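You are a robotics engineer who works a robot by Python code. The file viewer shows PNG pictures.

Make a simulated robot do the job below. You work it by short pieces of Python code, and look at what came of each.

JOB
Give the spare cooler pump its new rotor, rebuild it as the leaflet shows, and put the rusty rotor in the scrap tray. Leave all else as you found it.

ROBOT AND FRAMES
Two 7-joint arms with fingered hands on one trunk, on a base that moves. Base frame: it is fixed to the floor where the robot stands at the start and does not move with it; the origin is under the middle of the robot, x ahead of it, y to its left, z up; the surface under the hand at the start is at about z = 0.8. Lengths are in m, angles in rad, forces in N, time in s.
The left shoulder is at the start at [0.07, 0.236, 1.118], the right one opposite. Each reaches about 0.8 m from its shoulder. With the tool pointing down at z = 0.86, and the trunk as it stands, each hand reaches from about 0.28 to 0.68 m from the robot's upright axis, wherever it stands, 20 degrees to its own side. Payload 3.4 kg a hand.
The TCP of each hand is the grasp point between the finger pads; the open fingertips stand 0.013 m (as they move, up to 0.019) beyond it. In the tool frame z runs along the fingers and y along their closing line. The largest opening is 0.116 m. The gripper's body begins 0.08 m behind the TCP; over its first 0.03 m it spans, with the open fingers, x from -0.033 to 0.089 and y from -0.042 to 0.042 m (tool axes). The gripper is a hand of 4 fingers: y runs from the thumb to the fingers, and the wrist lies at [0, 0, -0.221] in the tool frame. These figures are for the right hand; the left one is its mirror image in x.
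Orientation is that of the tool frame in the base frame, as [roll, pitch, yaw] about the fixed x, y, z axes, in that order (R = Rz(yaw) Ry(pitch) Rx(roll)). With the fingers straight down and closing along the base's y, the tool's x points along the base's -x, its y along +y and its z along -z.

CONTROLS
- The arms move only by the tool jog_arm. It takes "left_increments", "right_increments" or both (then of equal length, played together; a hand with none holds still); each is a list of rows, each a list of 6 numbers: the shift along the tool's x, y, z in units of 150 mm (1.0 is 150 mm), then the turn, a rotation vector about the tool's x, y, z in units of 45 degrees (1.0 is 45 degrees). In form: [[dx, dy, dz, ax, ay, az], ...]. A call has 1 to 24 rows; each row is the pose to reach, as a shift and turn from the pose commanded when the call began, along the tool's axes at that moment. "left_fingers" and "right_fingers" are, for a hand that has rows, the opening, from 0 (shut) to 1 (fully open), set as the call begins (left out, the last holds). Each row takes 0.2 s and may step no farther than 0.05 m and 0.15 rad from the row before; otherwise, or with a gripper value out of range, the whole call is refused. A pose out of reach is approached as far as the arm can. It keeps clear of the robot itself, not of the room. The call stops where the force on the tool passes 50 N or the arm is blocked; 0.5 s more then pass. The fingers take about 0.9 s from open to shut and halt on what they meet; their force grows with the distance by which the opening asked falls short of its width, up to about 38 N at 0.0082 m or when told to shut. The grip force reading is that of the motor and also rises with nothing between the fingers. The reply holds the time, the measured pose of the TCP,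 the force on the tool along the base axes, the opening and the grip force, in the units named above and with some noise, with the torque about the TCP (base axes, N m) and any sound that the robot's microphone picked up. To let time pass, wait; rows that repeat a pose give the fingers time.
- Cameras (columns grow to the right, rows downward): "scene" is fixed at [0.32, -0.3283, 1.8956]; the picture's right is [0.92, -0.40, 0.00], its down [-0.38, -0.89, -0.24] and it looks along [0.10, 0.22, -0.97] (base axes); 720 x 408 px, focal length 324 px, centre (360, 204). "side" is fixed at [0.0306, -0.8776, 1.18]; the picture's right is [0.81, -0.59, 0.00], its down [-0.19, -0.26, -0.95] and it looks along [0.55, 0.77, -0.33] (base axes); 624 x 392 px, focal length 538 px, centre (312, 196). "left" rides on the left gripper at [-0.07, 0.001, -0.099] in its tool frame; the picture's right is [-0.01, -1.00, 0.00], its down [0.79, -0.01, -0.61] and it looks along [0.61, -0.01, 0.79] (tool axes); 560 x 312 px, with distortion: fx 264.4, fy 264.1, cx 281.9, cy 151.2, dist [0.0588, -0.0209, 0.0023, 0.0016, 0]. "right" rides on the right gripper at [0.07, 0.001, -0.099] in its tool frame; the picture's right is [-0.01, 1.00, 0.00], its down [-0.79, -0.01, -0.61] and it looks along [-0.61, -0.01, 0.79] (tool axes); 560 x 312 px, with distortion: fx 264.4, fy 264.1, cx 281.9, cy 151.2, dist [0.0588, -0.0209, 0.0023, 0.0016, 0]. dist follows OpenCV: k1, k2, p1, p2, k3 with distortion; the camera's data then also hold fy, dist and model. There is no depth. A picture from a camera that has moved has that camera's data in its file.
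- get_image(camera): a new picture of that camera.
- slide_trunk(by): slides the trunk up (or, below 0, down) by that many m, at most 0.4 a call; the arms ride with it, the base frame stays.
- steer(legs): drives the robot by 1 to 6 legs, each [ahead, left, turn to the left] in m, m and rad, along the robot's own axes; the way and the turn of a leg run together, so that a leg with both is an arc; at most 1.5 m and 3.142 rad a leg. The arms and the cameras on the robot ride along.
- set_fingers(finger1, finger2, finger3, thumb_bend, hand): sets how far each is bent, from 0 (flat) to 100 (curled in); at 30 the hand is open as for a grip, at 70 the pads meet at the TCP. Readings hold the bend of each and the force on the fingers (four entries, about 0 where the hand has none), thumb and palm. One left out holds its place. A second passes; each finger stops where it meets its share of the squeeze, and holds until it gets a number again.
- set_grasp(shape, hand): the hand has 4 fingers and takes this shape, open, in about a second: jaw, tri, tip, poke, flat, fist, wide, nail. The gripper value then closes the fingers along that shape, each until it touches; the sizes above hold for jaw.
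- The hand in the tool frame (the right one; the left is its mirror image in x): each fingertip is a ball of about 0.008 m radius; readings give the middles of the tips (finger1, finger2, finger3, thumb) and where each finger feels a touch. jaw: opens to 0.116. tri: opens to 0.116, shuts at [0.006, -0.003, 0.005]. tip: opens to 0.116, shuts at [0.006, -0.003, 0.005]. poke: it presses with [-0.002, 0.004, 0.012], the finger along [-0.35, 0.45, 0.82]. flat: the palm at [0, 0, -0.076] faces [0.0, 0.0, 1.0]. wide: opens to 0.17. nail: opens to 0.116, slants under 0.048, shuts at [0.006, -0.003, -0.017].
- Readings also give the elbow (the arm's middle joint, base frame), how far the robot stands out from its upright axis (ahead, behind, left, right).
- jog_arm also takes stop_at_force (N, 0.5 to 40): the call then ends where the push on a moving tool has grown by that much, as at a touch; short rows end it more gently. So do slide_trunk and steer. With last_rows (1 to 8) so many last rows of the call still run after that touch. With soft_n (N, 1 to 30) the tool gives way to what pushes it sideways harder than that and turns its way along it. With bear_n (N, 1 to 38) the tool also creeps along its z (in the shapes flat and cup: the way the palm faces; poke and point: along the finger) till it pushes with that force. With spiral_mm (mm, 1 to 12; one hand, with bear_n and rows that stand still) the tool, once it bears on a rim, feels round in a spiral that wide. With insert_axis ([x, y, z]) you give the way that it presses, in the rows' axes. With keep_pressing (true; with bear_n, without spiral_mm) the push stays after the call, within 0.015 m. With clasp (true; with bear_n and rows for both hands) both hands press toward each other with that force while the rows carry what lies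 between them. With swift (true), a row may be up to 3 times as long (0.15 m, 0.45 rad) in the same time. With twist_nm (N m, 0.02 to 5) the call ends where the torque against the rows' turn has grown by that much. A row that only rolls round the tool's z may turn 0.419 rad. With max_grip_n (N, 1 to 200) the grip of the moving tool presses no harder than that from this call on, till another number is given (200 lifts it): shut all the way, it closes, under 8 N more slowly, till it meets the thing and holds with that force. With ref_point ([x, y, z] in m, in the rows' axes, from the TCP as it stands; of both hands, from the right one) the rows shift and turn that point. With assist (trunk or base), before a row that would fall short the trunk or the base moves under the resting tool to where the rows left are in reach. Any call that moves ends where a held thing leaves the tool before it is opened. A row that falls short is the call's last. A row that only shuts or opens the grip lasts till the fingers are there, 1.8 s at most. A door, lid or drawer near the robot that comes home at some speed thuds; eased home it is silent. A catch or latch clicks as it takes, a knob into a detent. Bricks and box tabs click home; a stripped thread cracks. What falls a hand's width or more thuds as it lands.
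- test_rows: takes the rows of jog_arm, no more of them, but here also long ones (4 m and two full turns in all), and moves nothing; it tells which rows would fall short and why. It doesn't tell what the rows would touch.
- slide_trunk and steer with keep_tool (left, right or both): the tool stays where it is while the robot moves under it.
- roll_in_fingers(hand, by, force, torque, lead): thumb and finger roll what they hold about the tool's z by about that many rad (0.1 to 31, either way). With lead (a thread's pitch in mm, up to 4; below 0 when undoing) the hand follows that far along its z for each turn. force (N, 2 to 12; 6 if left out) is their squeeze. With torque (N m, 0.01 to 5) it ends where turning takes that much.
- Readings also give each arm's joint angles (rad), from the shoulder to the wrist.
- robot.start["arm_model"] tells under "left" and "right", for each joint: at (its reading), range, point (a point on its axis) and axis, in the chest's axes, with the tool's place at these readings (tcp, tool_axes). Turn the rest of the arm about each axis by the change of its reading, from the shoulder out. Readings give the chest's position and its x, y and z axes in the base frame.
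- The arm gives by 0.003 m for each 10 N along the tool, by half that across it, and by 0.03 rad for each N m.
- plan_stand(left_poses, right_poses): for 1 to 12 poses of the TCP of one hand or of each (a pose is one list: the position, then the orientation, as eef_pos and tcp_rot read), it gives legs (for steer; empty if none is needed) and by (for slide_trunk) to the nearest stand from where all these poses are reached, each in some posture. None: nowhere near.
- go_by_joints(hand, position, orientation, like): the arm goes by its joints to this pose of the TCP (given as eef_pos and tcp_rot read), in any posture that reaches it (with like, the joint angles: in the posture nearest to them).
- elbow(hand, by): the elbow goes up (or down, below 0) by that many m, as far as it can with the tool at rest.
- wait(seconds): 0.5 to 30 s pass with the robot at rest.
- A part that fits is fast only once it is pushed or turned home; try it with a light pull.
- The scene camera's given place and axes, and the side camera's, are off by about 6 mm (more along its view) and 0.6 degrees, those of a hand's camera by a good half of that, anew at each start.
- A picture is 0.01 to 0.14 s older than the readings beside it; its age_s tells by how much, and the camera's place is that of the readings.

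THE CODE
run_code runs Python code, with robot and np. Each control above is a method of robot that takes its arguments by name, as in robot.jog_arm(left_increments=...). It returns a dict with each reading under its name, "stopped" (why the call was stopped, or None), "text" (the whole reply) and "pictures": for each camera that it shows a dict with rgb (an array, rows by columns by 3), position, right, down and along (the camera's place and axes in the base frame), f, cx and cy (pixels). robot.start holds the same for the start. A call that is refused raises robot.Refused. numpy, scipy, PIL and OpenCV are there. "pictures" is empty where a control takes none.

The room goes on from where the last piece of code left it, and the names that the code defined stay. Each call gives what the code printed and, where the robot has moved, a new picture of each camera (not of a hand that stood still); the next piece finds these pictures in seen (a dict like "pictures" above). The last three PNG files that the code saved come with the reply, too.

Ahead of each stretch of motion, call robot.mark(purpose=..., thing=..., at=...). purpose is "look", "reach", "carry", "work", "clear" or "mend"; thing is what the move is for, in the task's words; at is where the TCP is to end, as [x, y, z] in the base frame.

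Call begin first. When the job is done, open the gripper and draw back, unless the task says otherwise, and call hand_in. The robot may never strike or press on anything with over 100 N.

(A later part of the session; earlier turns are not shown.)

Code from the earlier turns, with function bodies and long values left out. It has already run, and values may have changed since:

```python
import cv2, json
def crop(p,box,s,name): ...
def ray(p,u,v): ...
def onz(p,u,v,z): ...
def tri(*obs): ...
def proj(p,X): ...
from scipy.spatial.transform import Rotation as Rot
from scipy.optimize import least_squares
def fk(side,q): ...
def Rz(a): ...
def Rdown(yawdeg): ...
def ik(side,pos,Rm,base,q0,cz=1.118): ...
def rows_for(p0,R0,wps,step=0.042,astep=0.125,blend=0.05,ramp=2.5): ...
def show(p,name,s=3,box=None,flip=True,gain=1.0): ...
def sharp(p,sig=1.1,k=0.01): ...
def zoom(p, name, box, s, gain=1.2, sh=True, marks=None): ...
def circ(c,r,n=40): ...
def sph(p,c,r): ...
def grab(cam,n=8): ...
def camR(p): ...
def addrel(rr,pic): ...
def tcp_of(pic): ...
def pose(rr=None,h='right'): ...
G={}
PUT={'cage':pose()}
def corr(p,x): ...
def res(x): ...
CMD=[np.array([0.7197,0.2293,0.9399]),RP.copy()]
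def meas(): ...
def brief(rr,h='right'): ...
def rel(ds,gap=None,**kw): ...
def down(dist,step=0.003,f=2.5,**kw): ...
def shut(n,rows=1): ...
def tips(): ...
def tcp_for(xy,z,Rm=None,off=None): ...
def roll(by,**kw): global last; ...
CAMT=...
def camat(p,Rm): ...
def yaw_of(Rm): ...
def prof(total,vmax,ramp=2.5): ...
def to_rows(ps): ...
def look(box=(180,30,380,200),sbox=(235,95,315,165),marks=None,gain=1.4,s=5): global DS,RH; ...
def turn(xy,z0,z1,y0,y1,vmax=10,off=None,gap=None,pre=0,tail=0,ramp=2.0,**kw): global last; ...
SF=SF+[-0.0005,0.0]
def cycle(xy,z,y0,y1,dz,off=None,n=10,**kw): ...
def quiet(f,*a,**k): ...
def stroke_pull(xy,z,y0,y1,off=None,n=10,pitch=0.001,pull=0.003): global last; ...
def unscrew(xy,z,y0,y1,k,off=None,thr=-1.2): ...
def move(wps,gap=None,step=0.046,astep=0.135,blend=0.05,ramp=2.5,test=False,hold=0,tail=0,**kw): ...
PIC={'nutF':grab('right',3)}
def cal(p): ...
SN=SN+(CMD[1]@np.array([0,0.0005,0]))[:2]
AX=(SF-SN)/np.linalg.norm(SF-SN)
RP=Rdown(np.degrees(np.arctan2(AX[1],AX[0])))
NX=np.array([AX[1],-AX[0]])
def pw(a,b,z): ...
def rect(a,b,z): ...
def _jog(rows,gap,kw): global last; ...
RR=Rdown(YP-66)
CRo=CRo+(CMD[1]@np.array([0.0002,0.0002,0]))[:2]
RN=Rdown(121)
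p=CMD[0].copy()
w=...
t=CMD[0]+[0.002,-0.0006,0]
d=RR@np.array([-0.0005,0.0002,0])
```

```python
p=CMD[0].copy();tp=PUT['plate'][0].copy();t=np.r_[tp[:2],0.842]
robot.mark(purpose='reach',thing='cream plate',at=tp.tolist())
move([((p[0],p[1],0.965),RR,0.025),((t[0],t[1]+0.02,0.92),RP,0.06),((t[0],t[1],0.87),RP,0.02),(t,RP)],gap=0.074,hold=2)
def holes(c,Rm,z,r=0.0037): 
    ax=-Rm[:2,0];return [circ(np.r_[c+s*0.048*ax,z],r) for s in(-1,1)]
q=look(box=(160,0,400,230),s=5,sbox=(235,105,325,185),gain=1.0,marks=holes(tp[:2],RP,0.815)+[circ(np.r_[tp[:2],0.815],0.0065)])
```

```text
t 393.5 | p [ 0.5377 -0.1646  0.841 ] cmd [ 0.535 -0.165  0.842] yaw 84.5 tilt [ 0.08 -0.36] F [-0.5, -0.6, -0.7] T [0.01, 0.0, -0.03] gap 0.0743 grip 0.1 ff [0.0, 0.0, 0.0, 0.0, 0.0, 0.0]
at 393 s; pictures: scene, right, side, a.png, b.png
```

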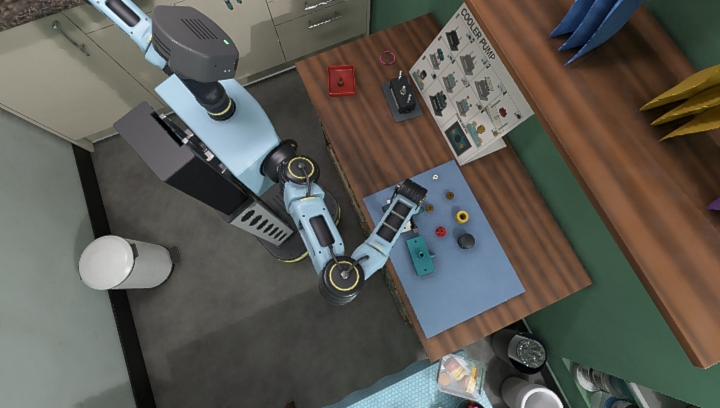

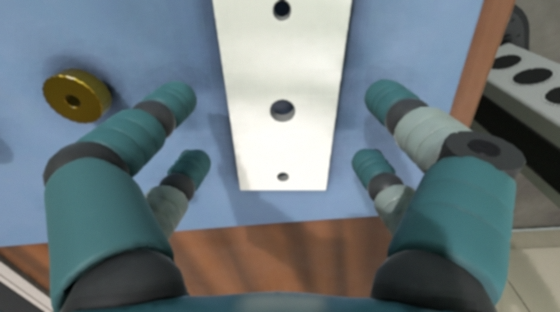

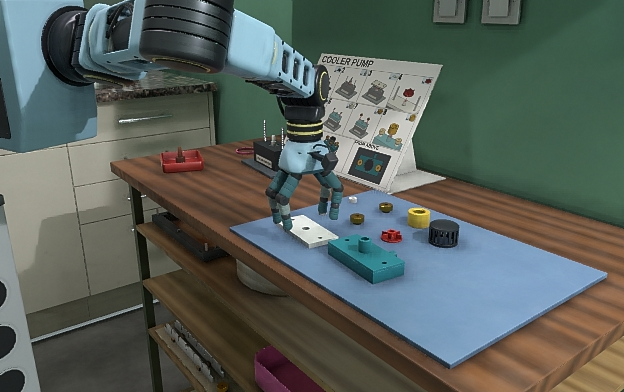

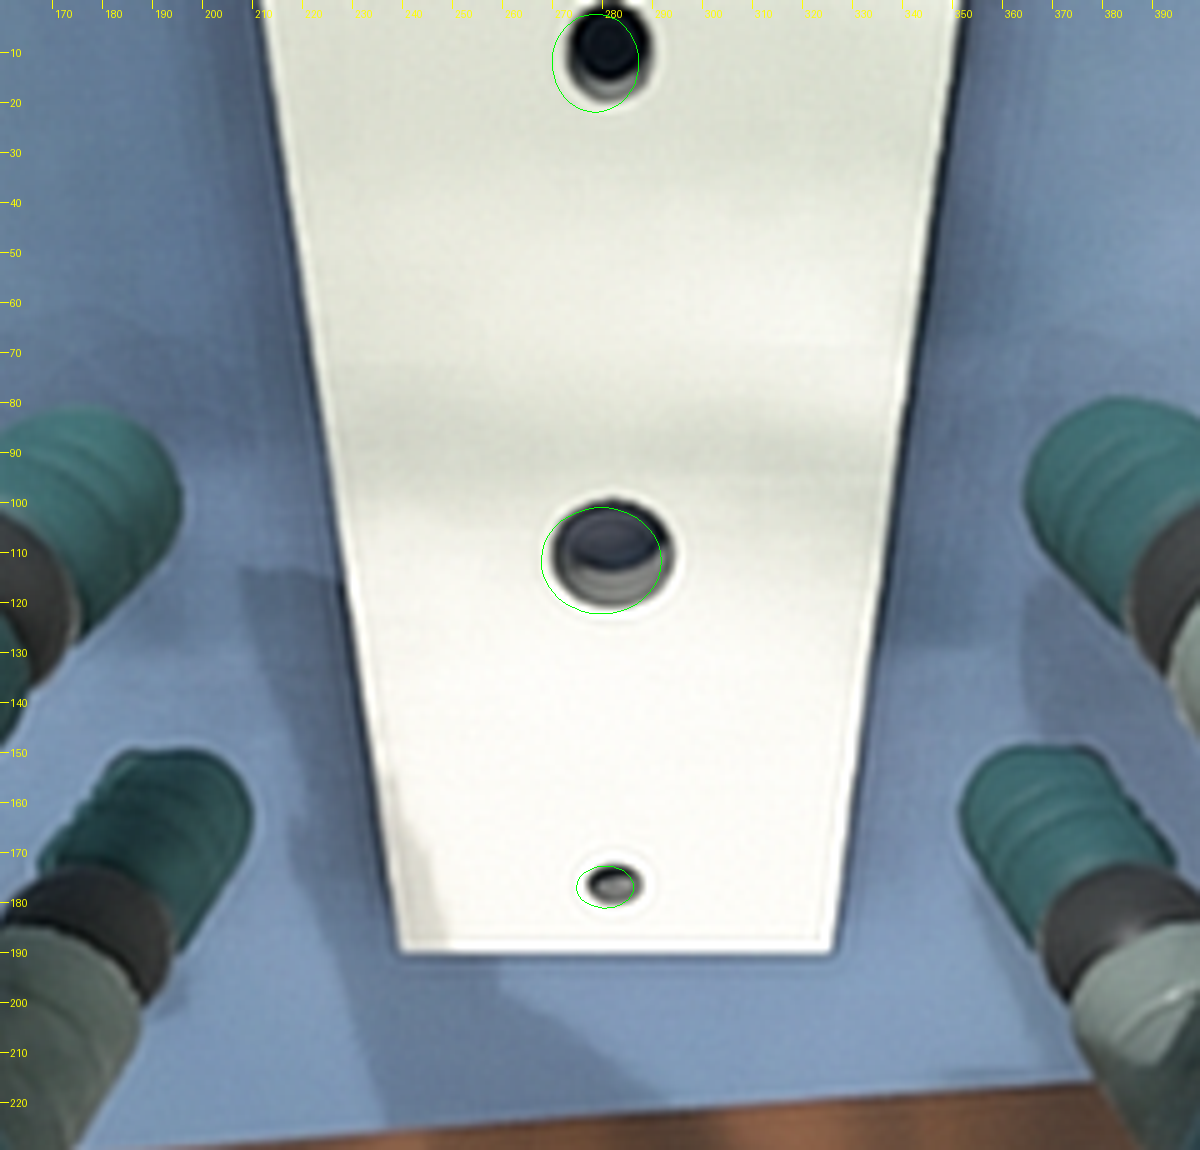

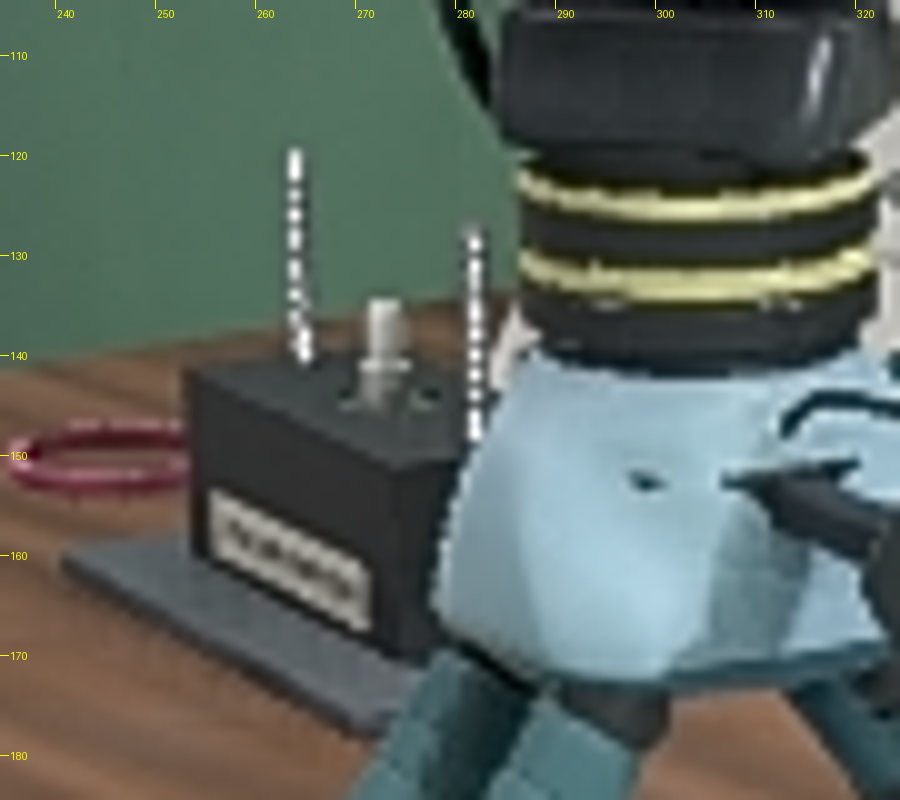

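```python
t=np.r_[tp[:2]+(RP@np.array([0.0008,0.0012,0]))[:2],0.8255]
move([(t,RP)],step=0.009,ramp=1.5,gap=0.068)
down(0.008,0.002,2.0)
rel([(0,0,0)]*5,gap=0,max_grip_n=10,bear_n=2);print(tips())
robot.mark(purpose='carry',thing='cream plate',at=G['plate'][0].tolist())
rel([(0,0,z) for z in (0.003,0.008,0.015)]);print(tips())
q=look(box=(140,0,420,260),s=4,sbox=(260,180,350,260),gain=1.0)
```

```text
t 394.5 | p [ 0.5354 -0.1665  0.8252] cmd [ 0.5337 -0.1657  0.8255] yaw 84.4 tilt [ 0.06 -0.36] F [0.7, -0.7, 0.1] T [-0.02, 0.0, -0.02] gap 0.0679 grip 0.1 ff [0.1, 0.0, 0.1, 0.0, 0.0, 0.1]
t 395.8 | p [ 0.5349 -0.1657  0.8213] cmd [ 0.5337 -0.1657  0.8218] yaw 84.5 tilt [ 0.06 -0.25] F [1.4, 0.1, 0.6] T [0.05, 0.05, -0.05] gap 0.0678 grip 0.2 ff [0.0, 1.3, 0.0, 0.0, 0.0, 0.0]
   > right_touch: [-, [-0.0198, 0.0466, 0.0124], -, -]
   > stopped in row 4 (right hand): the force on the tool changed by as much as was asked; the commanded pose now lies on the row's line, as far along as the tool got
t 397.6 | p [ 0.5345 -0.1659  0.8215] cmd [ 0.5337 -0.1657  0.822 ] yaw 84.5 tilt [ 0.06 -0.33] F [0.1, -0.6, 2.2] T [0.02, 0.03, -0.02] gap 0.0527 grip 10.0 ff [9.1, 9.6, 8.9, 0.0, 9.1, 0.0]
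   > right_mean force: [-0.54, 0.28, 1.5]
   > right_touch: [[0.0193, 0.0297, 0.0043], [-0.0188, 0.0313, 0.0063], [-0.0188, -0.0296, 0.0052], [0.0179, -0.0274, 0.0042]]
[[ 0.0193  0.0345  0.0036]
 [-0.0194  0.0349  0.0033]
 [-0.0189 -0.0334  0.0048]
 [ 0.0177 -0.034   0.0044]]
t 398.8 | p [ 0.5367 -0.1658  0.8356] cmd [ 0.5337 -0.1657  0.837 ] yaw 84.4 tilt [ 0.07 -0.36] F [-0.6, -0.2, 0.0] T [0.01, -0.01, -0.02] gap 0.0527 grip 10.4 ff [9.0, 8.8, 8.8, 0.1, 9.1, 0.0]
   > right_touch: [[0.0184, 0.0306, 0.0048], [-0.0185, 0.0299, 0.0037], [-0.0186, -0.0287, 0.0042], [0.0176, -0.0284, 0.0038]]
[[ 0.0193  0.0345  0.0036]
 [-0.0194  0.0349  0.0033]
 [-0.0189 -0.0334  0.0048]
 [ 0.0177 -0.034   0.0044]]
at 399 s; pictures: scene, right, side, a.png, b.png
```

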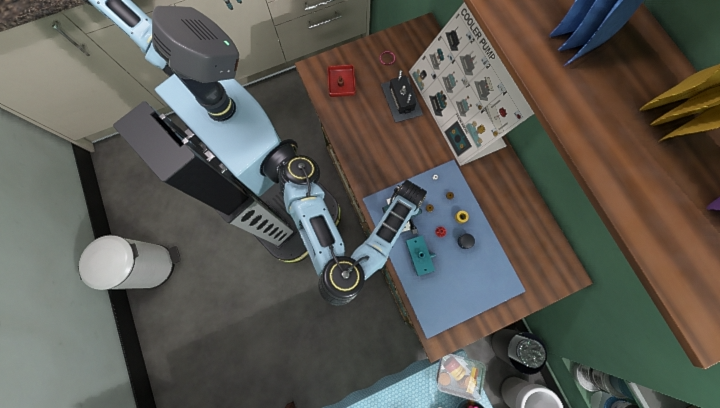

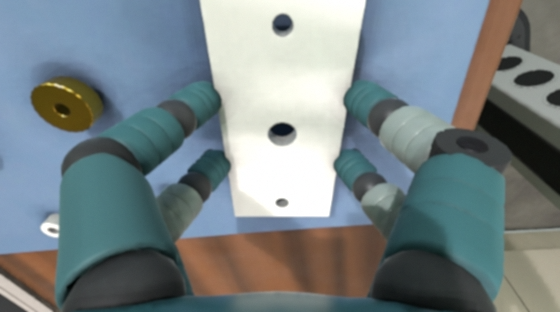

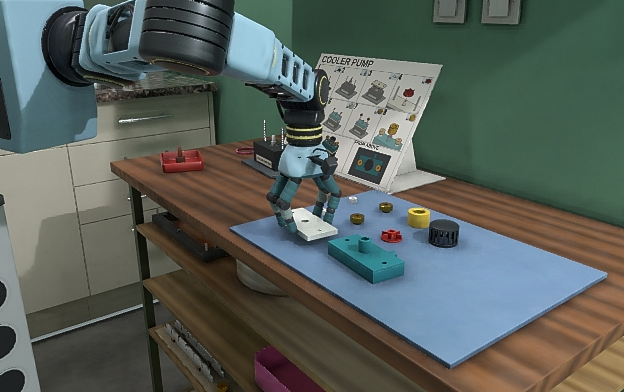

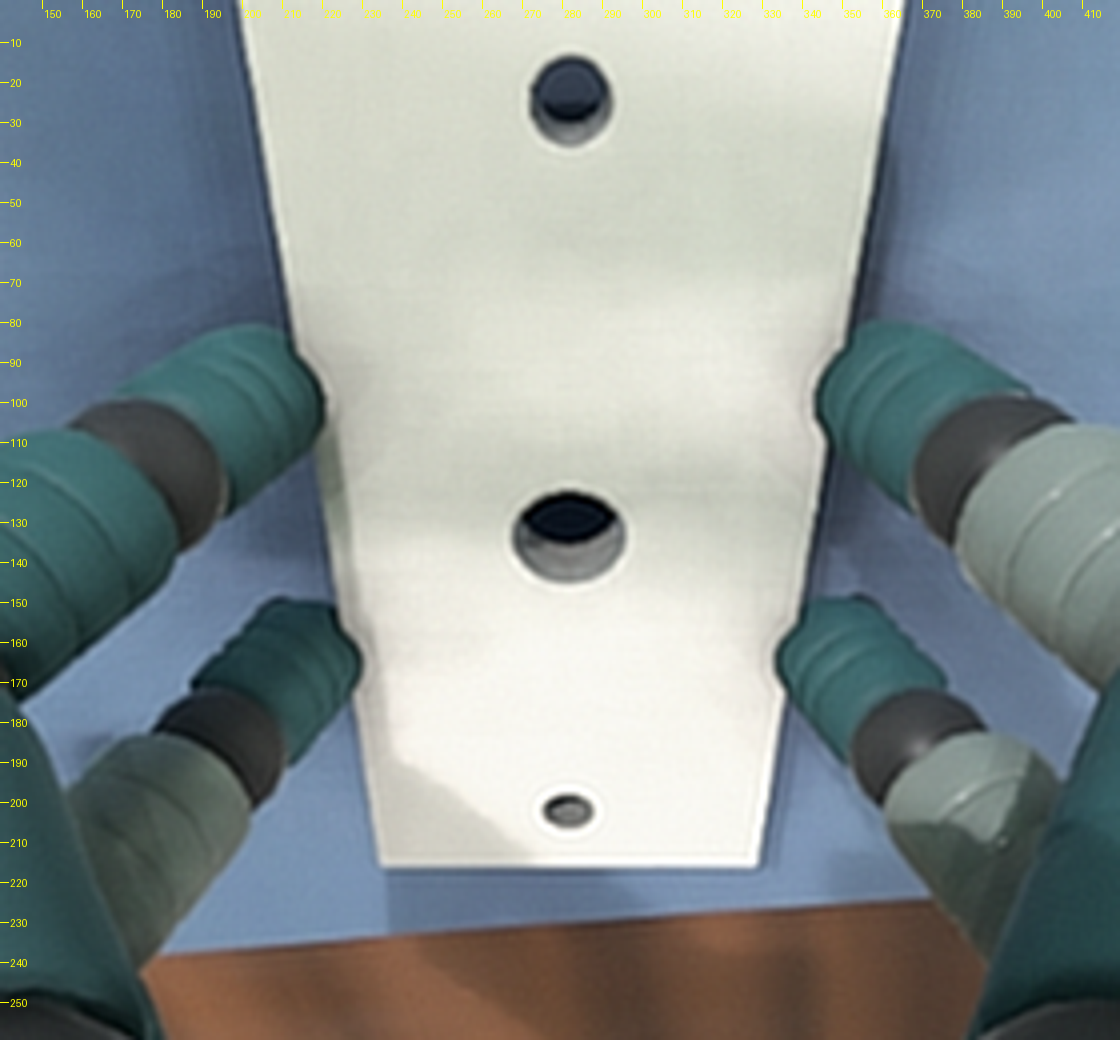

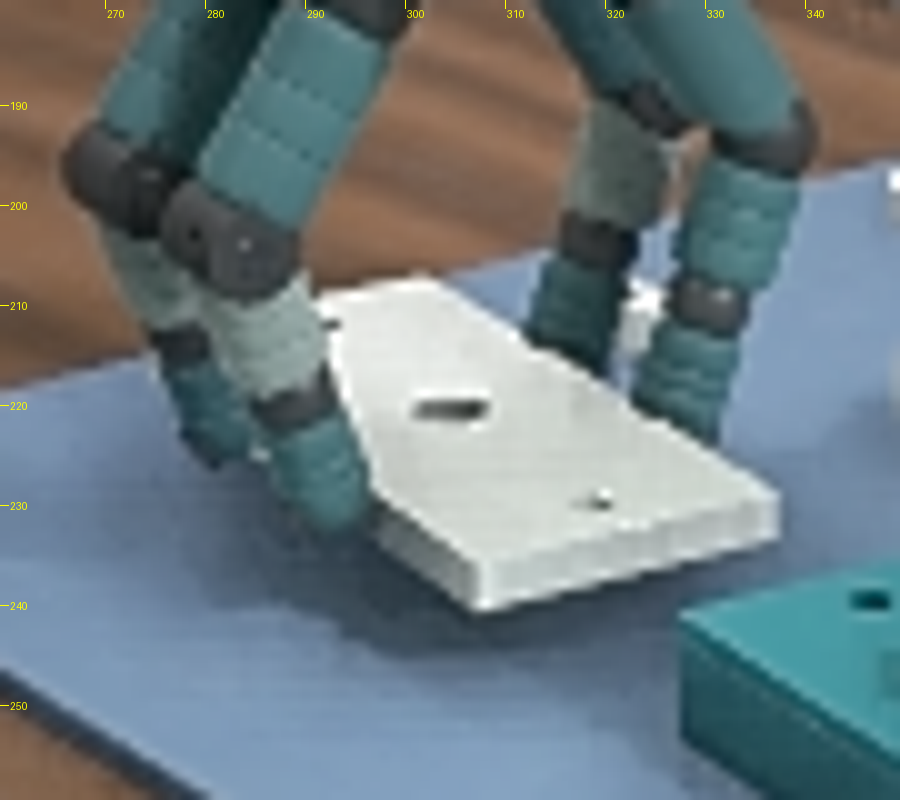

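```python
def hole_px(pic,u,v,r,dark=True):
    # centre of a dark blob by its outline
    g=np.asarray(pic['rgb'],np.float32).mean(2);s=8
    x0,y0=int(round(u-r)),max(0,int(round(v-r)));sub=g[y0:int(round(v+r))+1,x0:int(round(u+r))+1]
    big=cv2.resize(sub,None,fx=s,fy=s,interpolation=cv2.INTER_CUBIC)
    bg=np.median(np.r_[big[0],big[-1],big[:,0],big[:,-1]])
    return big,bg,x0,y0,s
def inhand(obs,model,z0=0.004,pitch=False):
    def f(x):
        Rm=Rz(x[3])@Rot.from_euler('y',x[4]).as_matrix()
        return np.r_[np.concatenate([proj(CAMT,x[:3]+Rm@np.array(m))-np.array(o) for o,m in zip(obs,model)]),x[4]/(0.02 if pitch else 1e-4)]
    s=least_squares(f,[0,0,z0,0,0],x_scale=[1e-3,1e-3,1e-3,1e-2,1e-2]);return s.x,s.fun.round(2)
MP=[(0.048,0,0),(0,0,0),(-0.048,0,0),(-0.06,-0.029,0),(-0.06,0.029,0)]
old,f0=inhand([(278.9,25.9),(280.6,135.8),(281.4,204.5),(233.8,219.2),(329.8,218.3)],MP,pitch=True)
new,f1=inhand([(282.1,24.6),(281.7,133.5),(281.4,202),(234.5,216.2),(329,216.3)],MP,pitch=True)
print(old,f0);print(new,f1)
def match(ref_p,ref_R,old,new):
    # TCP pose that puts the part where it was at the reference pose
    Rn=ref_R@Rz(old[3]-new[3]);return ref_p+ref_R@old[:3]-Rn@new[:3],Rn
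pt,Rt=match(G['plate_top'][0]+np.r_[0.0003*NX,0],RP,old,new);print(pt,yaw_of(Rt))
p=CMD[0].copy()
move([((p[0],p[1]+0.02,0.92),RP,0.05),((pt[0]-0.005,pt[1]-0.09,0.965),Rt,0.05),((pt[0],pt[1],0.96),Rt,0.015),(pt,Rt)],step=0.04)
q=look(box=(140,0,420,260),s=4,sbox=(235,85,325,175),gain=1.2)
zoom(PIC['plate_top'],'c.png',(140,0,420,260),4,gain=1.2)
```

```text
[-0.0003  0.0004  0.0042 -0.0031 -0.0084] [ 0.03 -0.19 -0.14  0.4   0.09  0.37  0.17 -0.4  -0.14 -0.17 -0.42]
[-0.0004  0.001   0.0062  0.0081 -0.01  ] [-0.02 -0.11  0.03  0.39  0.2   0.34 -0.23 -0.29  0.01 -0.38 -0.5 ]
[0.7269 0.2376 0.9326] 84.703787718083
t 403.0 | p [0.7263 0.2376 0.93  ] cmd [0.7269 0.2376 0.9326] yaw 84.8 tilt [ 0.25 -0.38] F [0.1, 0.9, -0.7] T [-0.01, -0.02, 0.0] gap 0.0523 grip 10.2 ff [8.7, 8.8, 8.6, 0.1, 8.9, 0.0]
   > right_touch: [[0.0187, 0.0306, 0.0047], [-0.0191, 0.0294, 0.004], [-0.0187, -0.0292, 0.0042], [0.0184, -0.0286, 0.0044]]
at 403 s; pictures: scene, right, side, a.png, b.png, c.png
```

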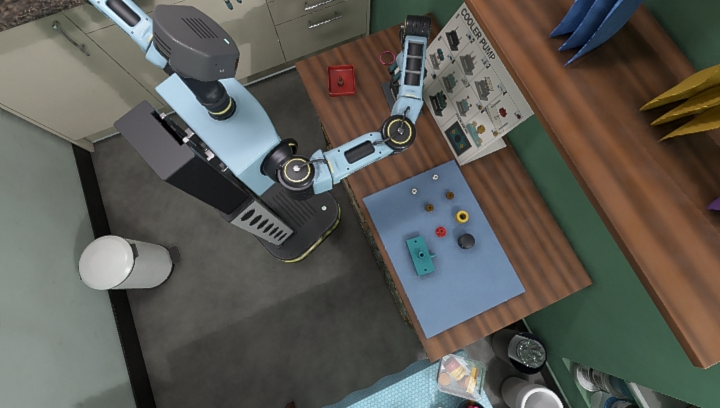

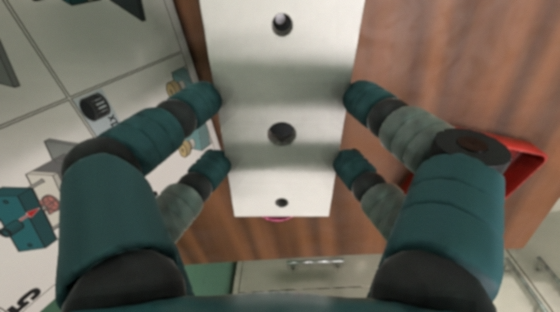

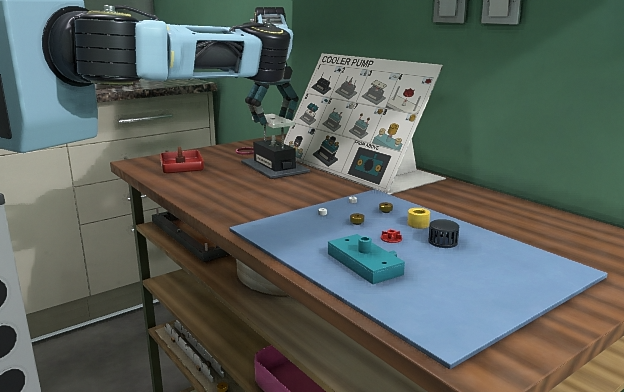

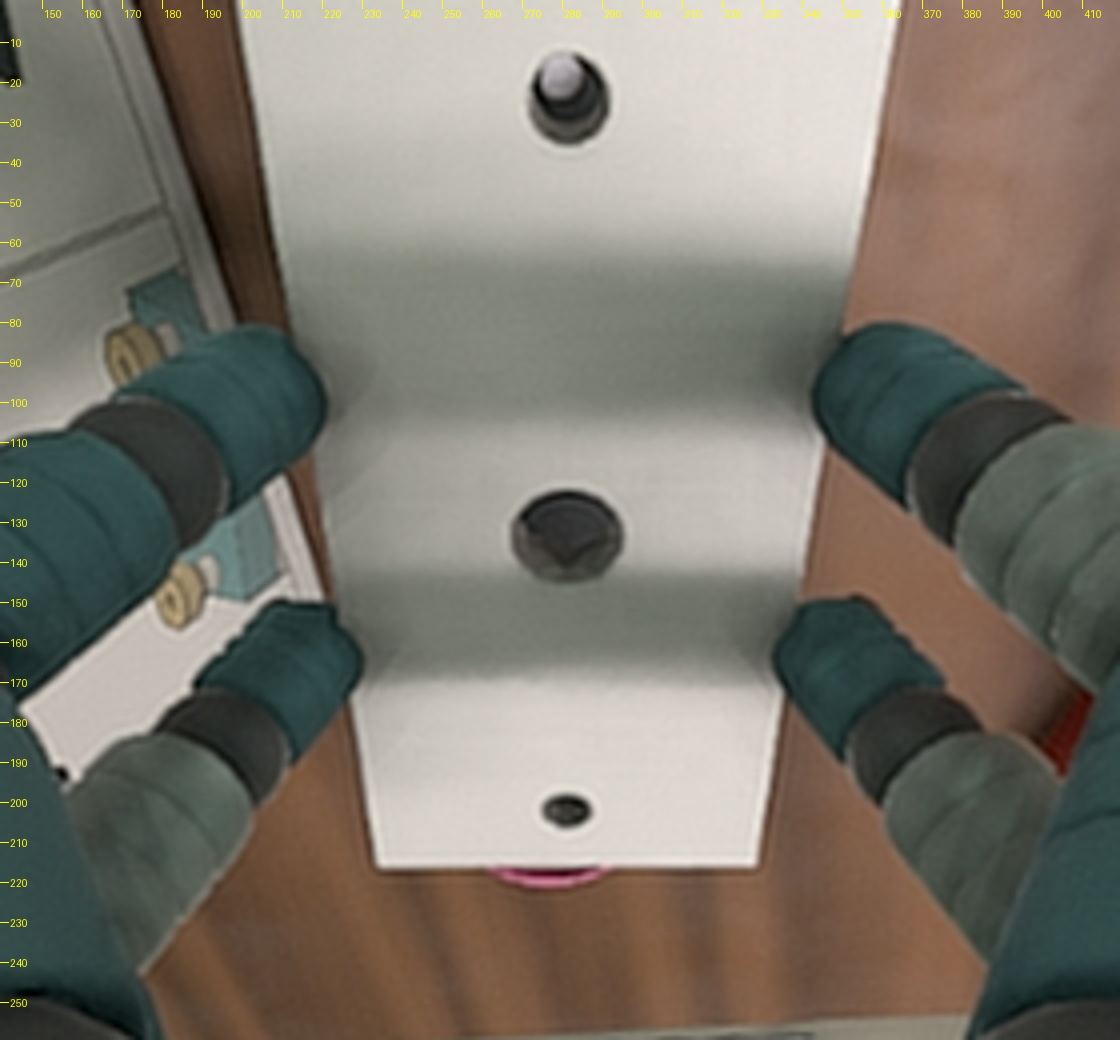

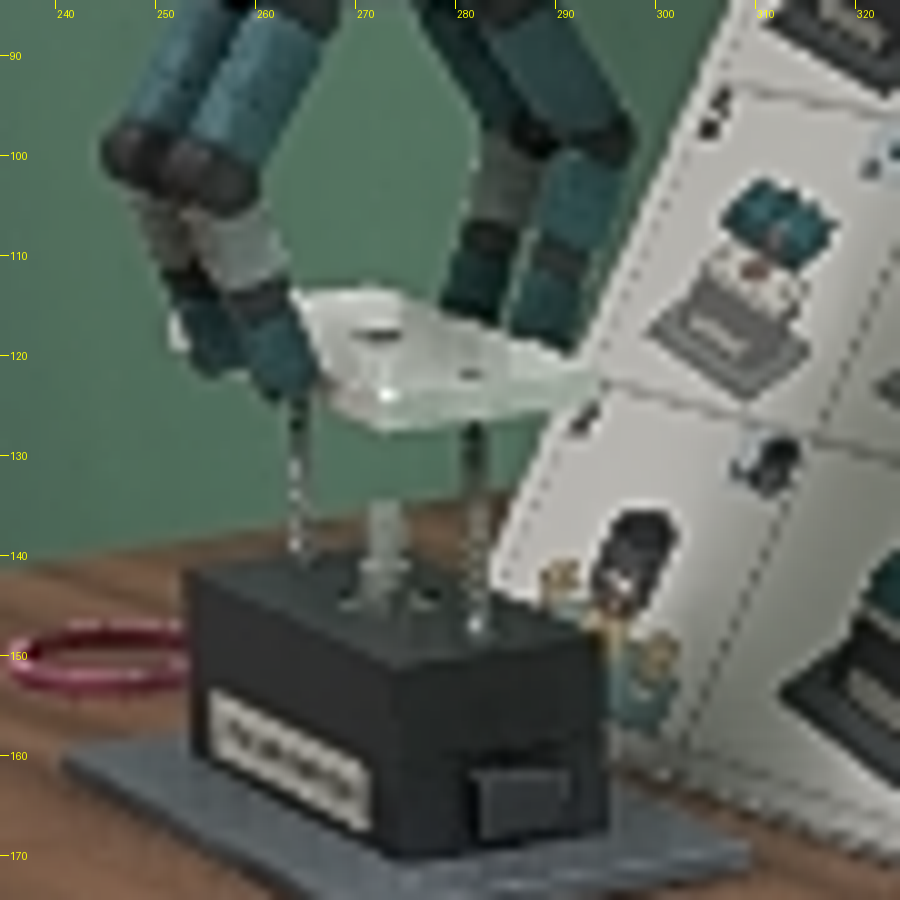

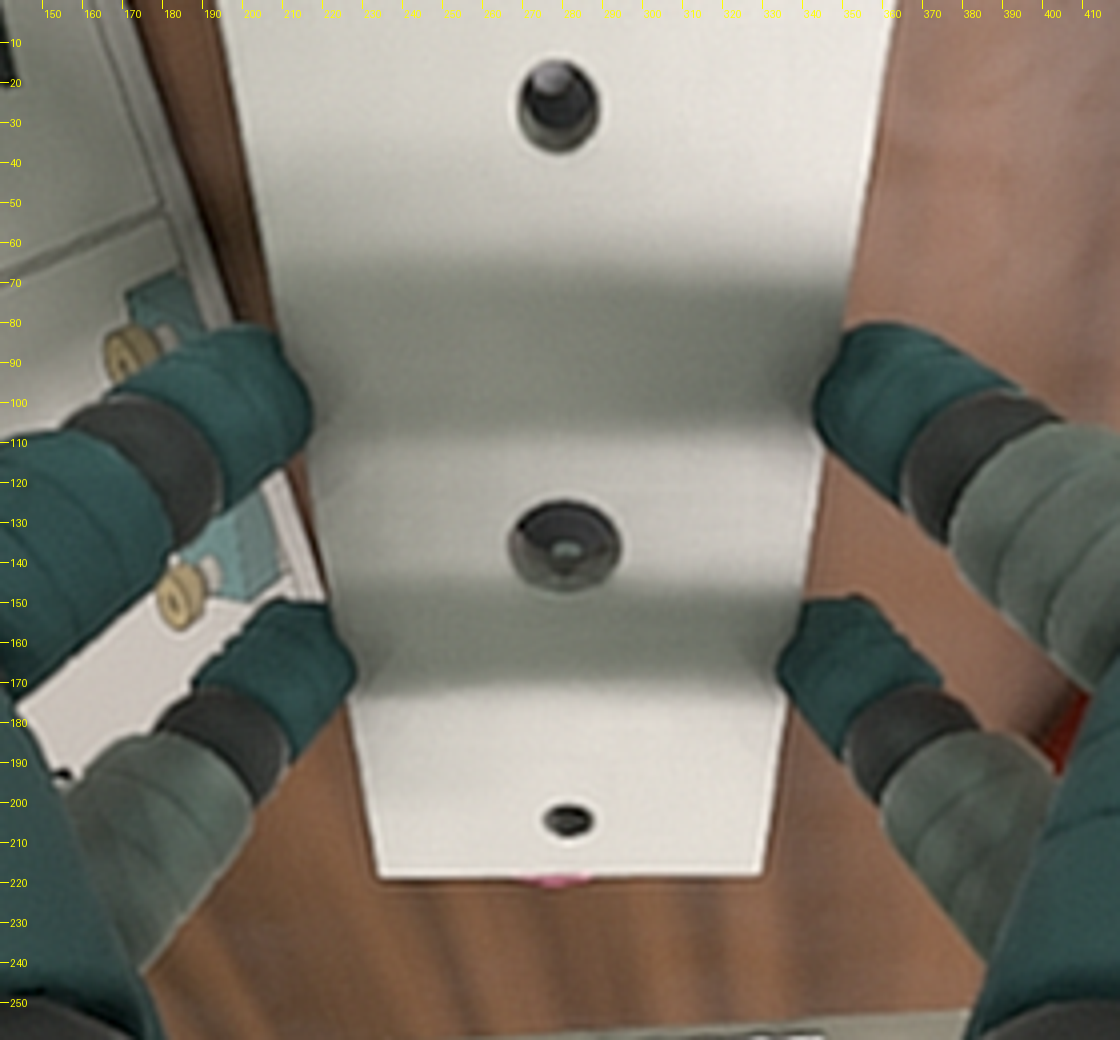

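```python
d=0.0007*NX+0.0003*AX
zs=[0.001,0.003,0.006,0.009,0.012,0.016,0.020,0.025,0.030,0.035,0.040,0.044,0.048,0.051,0.054,0.057,0.060,0.063]
rel([(d[0],d[1],-z) for z in zs],stop_at_force=3);print(tips())
q=look(box=(140,0,420,260),s=4,sbox=(235,95,325,175),gain=1.2)
```

```text
t 406.6 | p [0.7282 0.2384 0.8838] cmd [0.7276 0.2378 0.8843] yaw 84.8 tilt [ 0.15 -0.38] F [-0.2, 0.7, 0.2] T [-0.01, 0.04, -0.01] gap 0.0524 grip 10.6 ff [9.5, 9.0, 9.2, 0.1, 9.4, 0.0]
   > right_touch: [[0.0192, 0.0295, 0.0045], [-0.0193, 0.0284, 0.0038], [-0.0188, -0.0284, 0.0041], [0.0179, -0.0277, 0.0042]]
   > stopped in row 15 (right hand): the force on the tool changed by as much as was asked; the commanded pose now lies on the row's line, as far along as the tool got
[[ 0.0193  0.0345  0.0036]
 [-0.0194  0.0349  0.0033]
 [-0.0189 -0.0334  0.0048]
 [ 0.0177 -0.034   0.0044]]
at 407 s; pictures: scene, right, side, a.png, b.png
```

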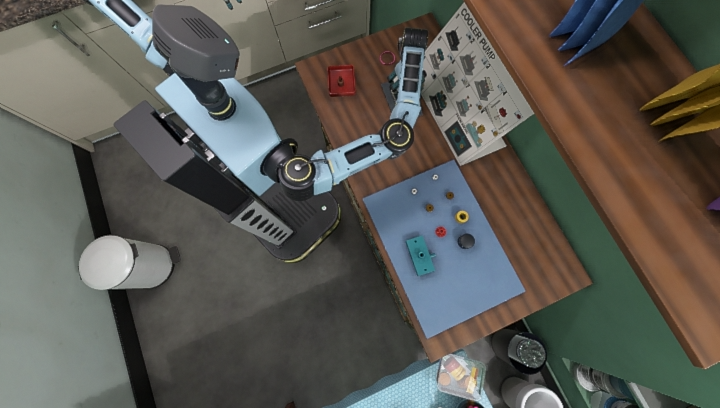

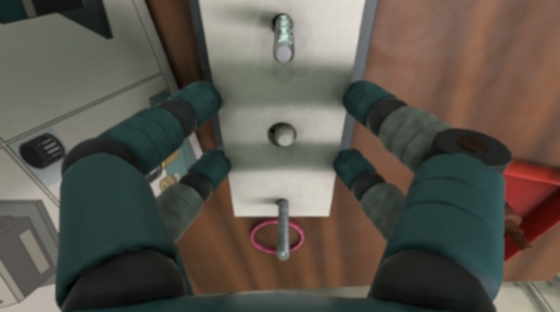

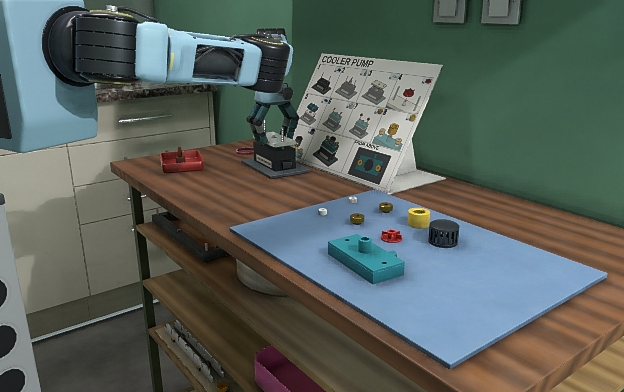

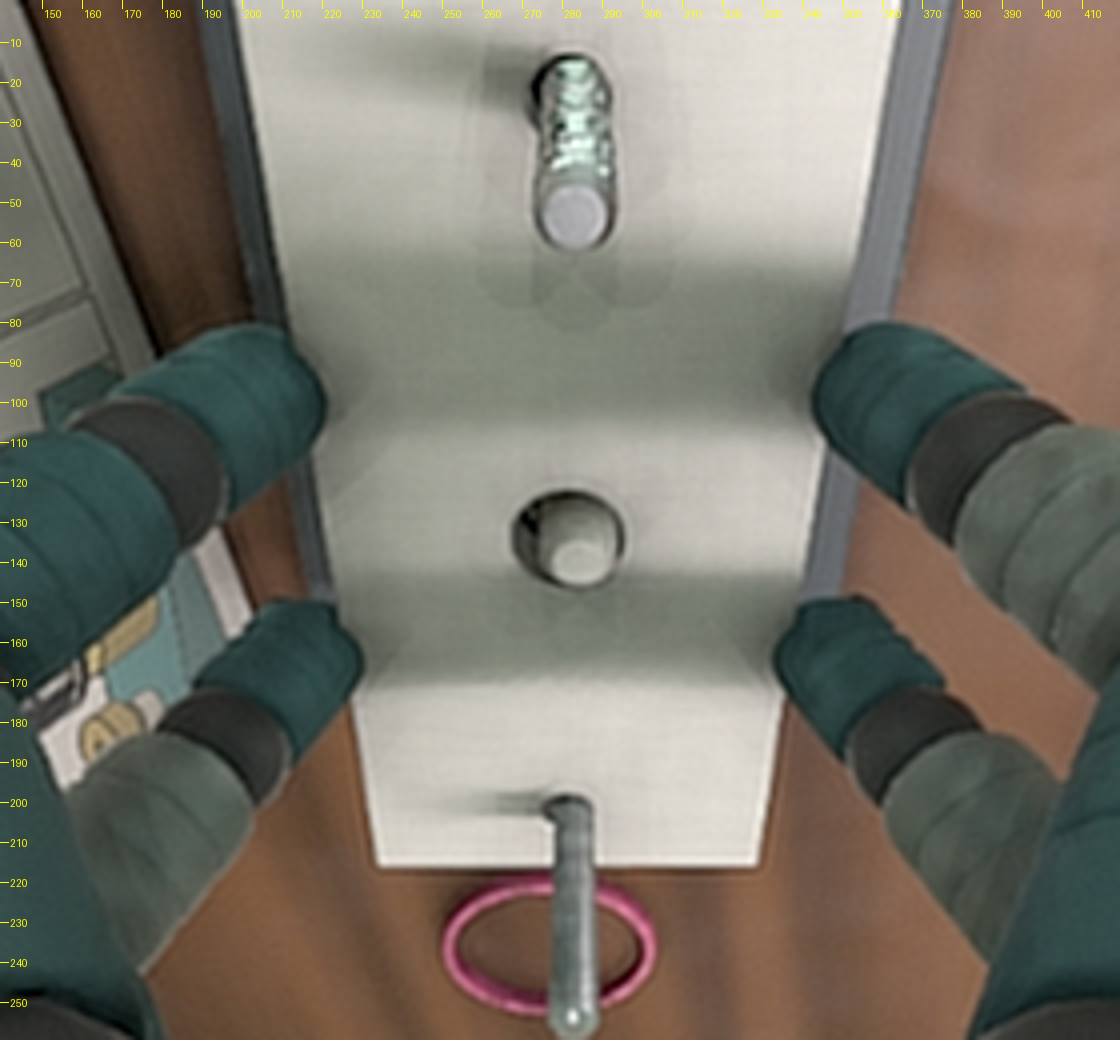

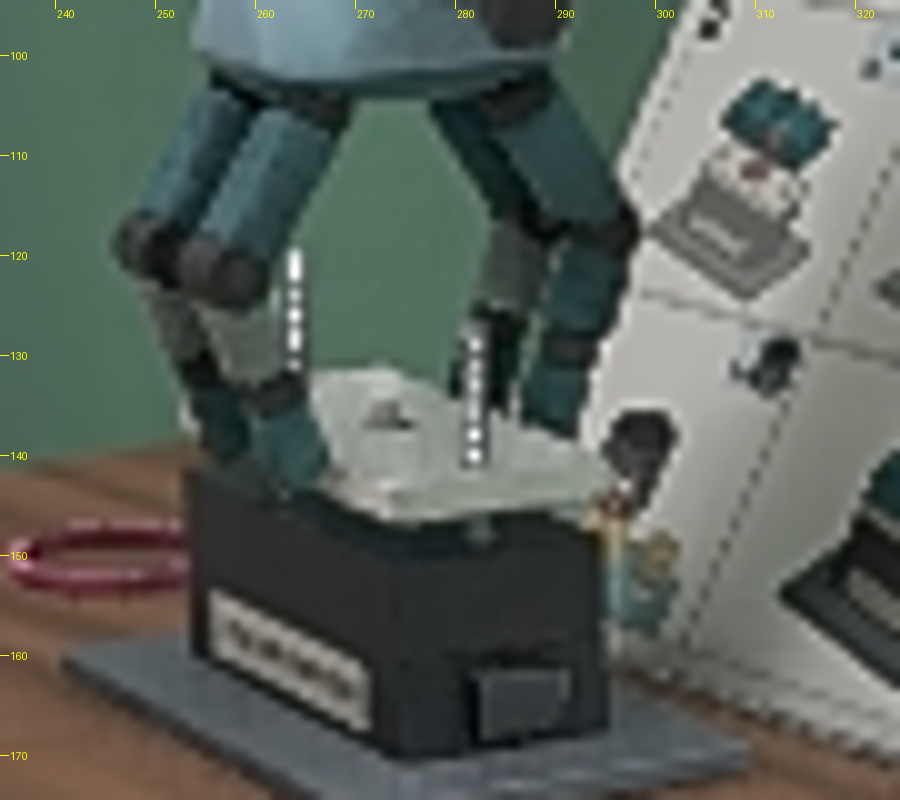

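```python
q=look(box=(220,30,345,270),s=4)
zoom(q,'c.png',(255,115,310,170),14,gain=1.3)
```

```text
at 407 s; pictures: a.png, b.png, c.png
```

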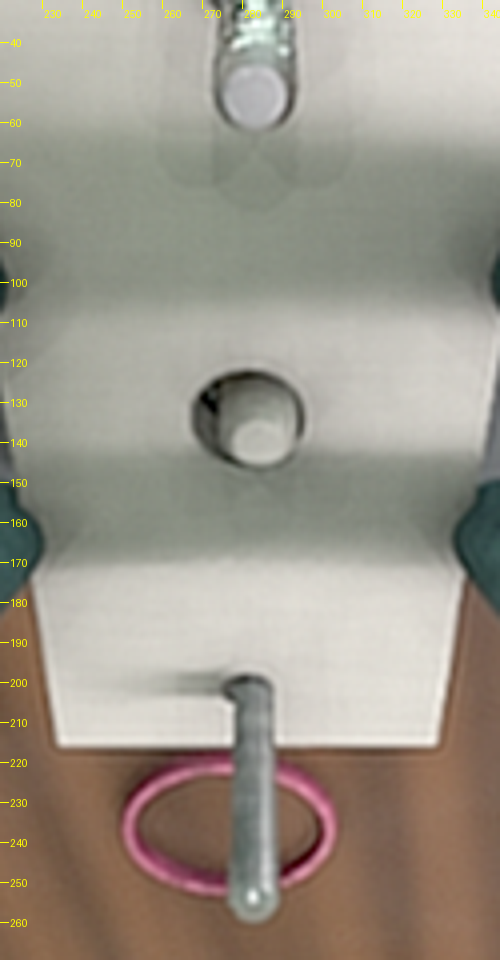

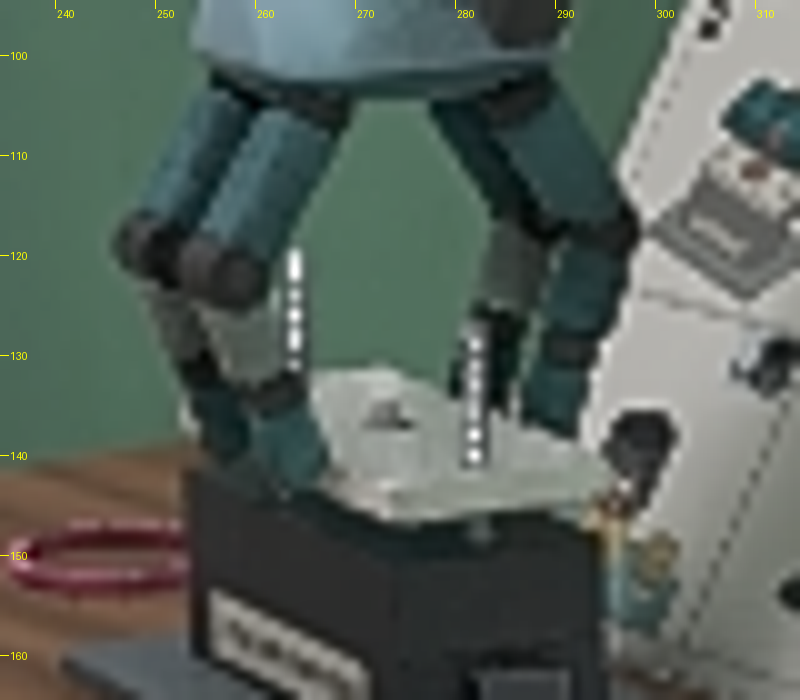

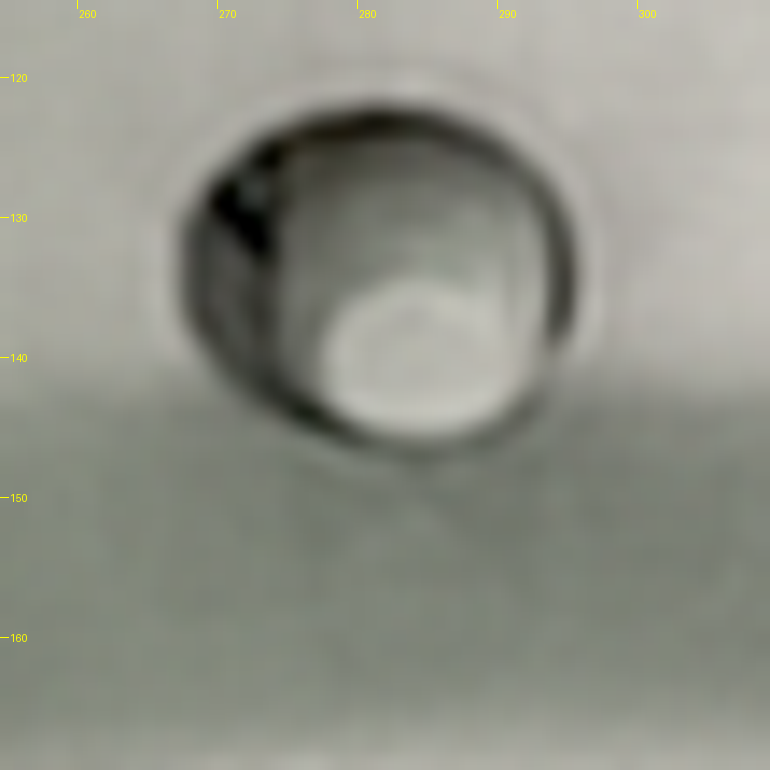

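```python
robot.mark(purpose='carry',thing='cream plate',at=[0.7265,0.2379,0.8735])
s=np.array([-0.0011,0.0001,0])
rel([s+[0,0,0.0003]]+[s+[0,0,-0.002*(i+1)] for i in range(7)],stop_at_force=2.5)
print(CMD)
q=look(box=(220,30,345,270),s=4)
```

```text
t 408.7 | p [0.7264 0.2379 0.8742] cmd [0.7265 0.2379 0.8747] yaw 84.9 tilt [ 0.13 -0.36] F [0.0, -0.3, -0.1] T [-0.04, 0.02, -0.01] gap 0.0524 grip 10.0 ff [9.5, 9.0, 9.0, 0.1, 9.6, 0.1]
   > right_touch: [[0.0186, 0.0298, 0.0047], [-0.0192, 0.0289, 0.0042], [-0.0187, -0.029, 0.0041], [0.0183, -0.0289, 0.0041]]
   > stopped in row 8 (right hand): the force on the tool changed by as much as was asked; the commanded pose now lies on the row's line, as far along as the tool got
[array([0.7265, 0.2379, 0.8747]), array([[-0.0923, -0.9957,  0.    ],
       [-0.9957,  0.0923,  0.    ],
       [ 0.    ,  0.    , -1.    ]])]
at 409 s; pictures: scene, right, side, a.png, b.png
```

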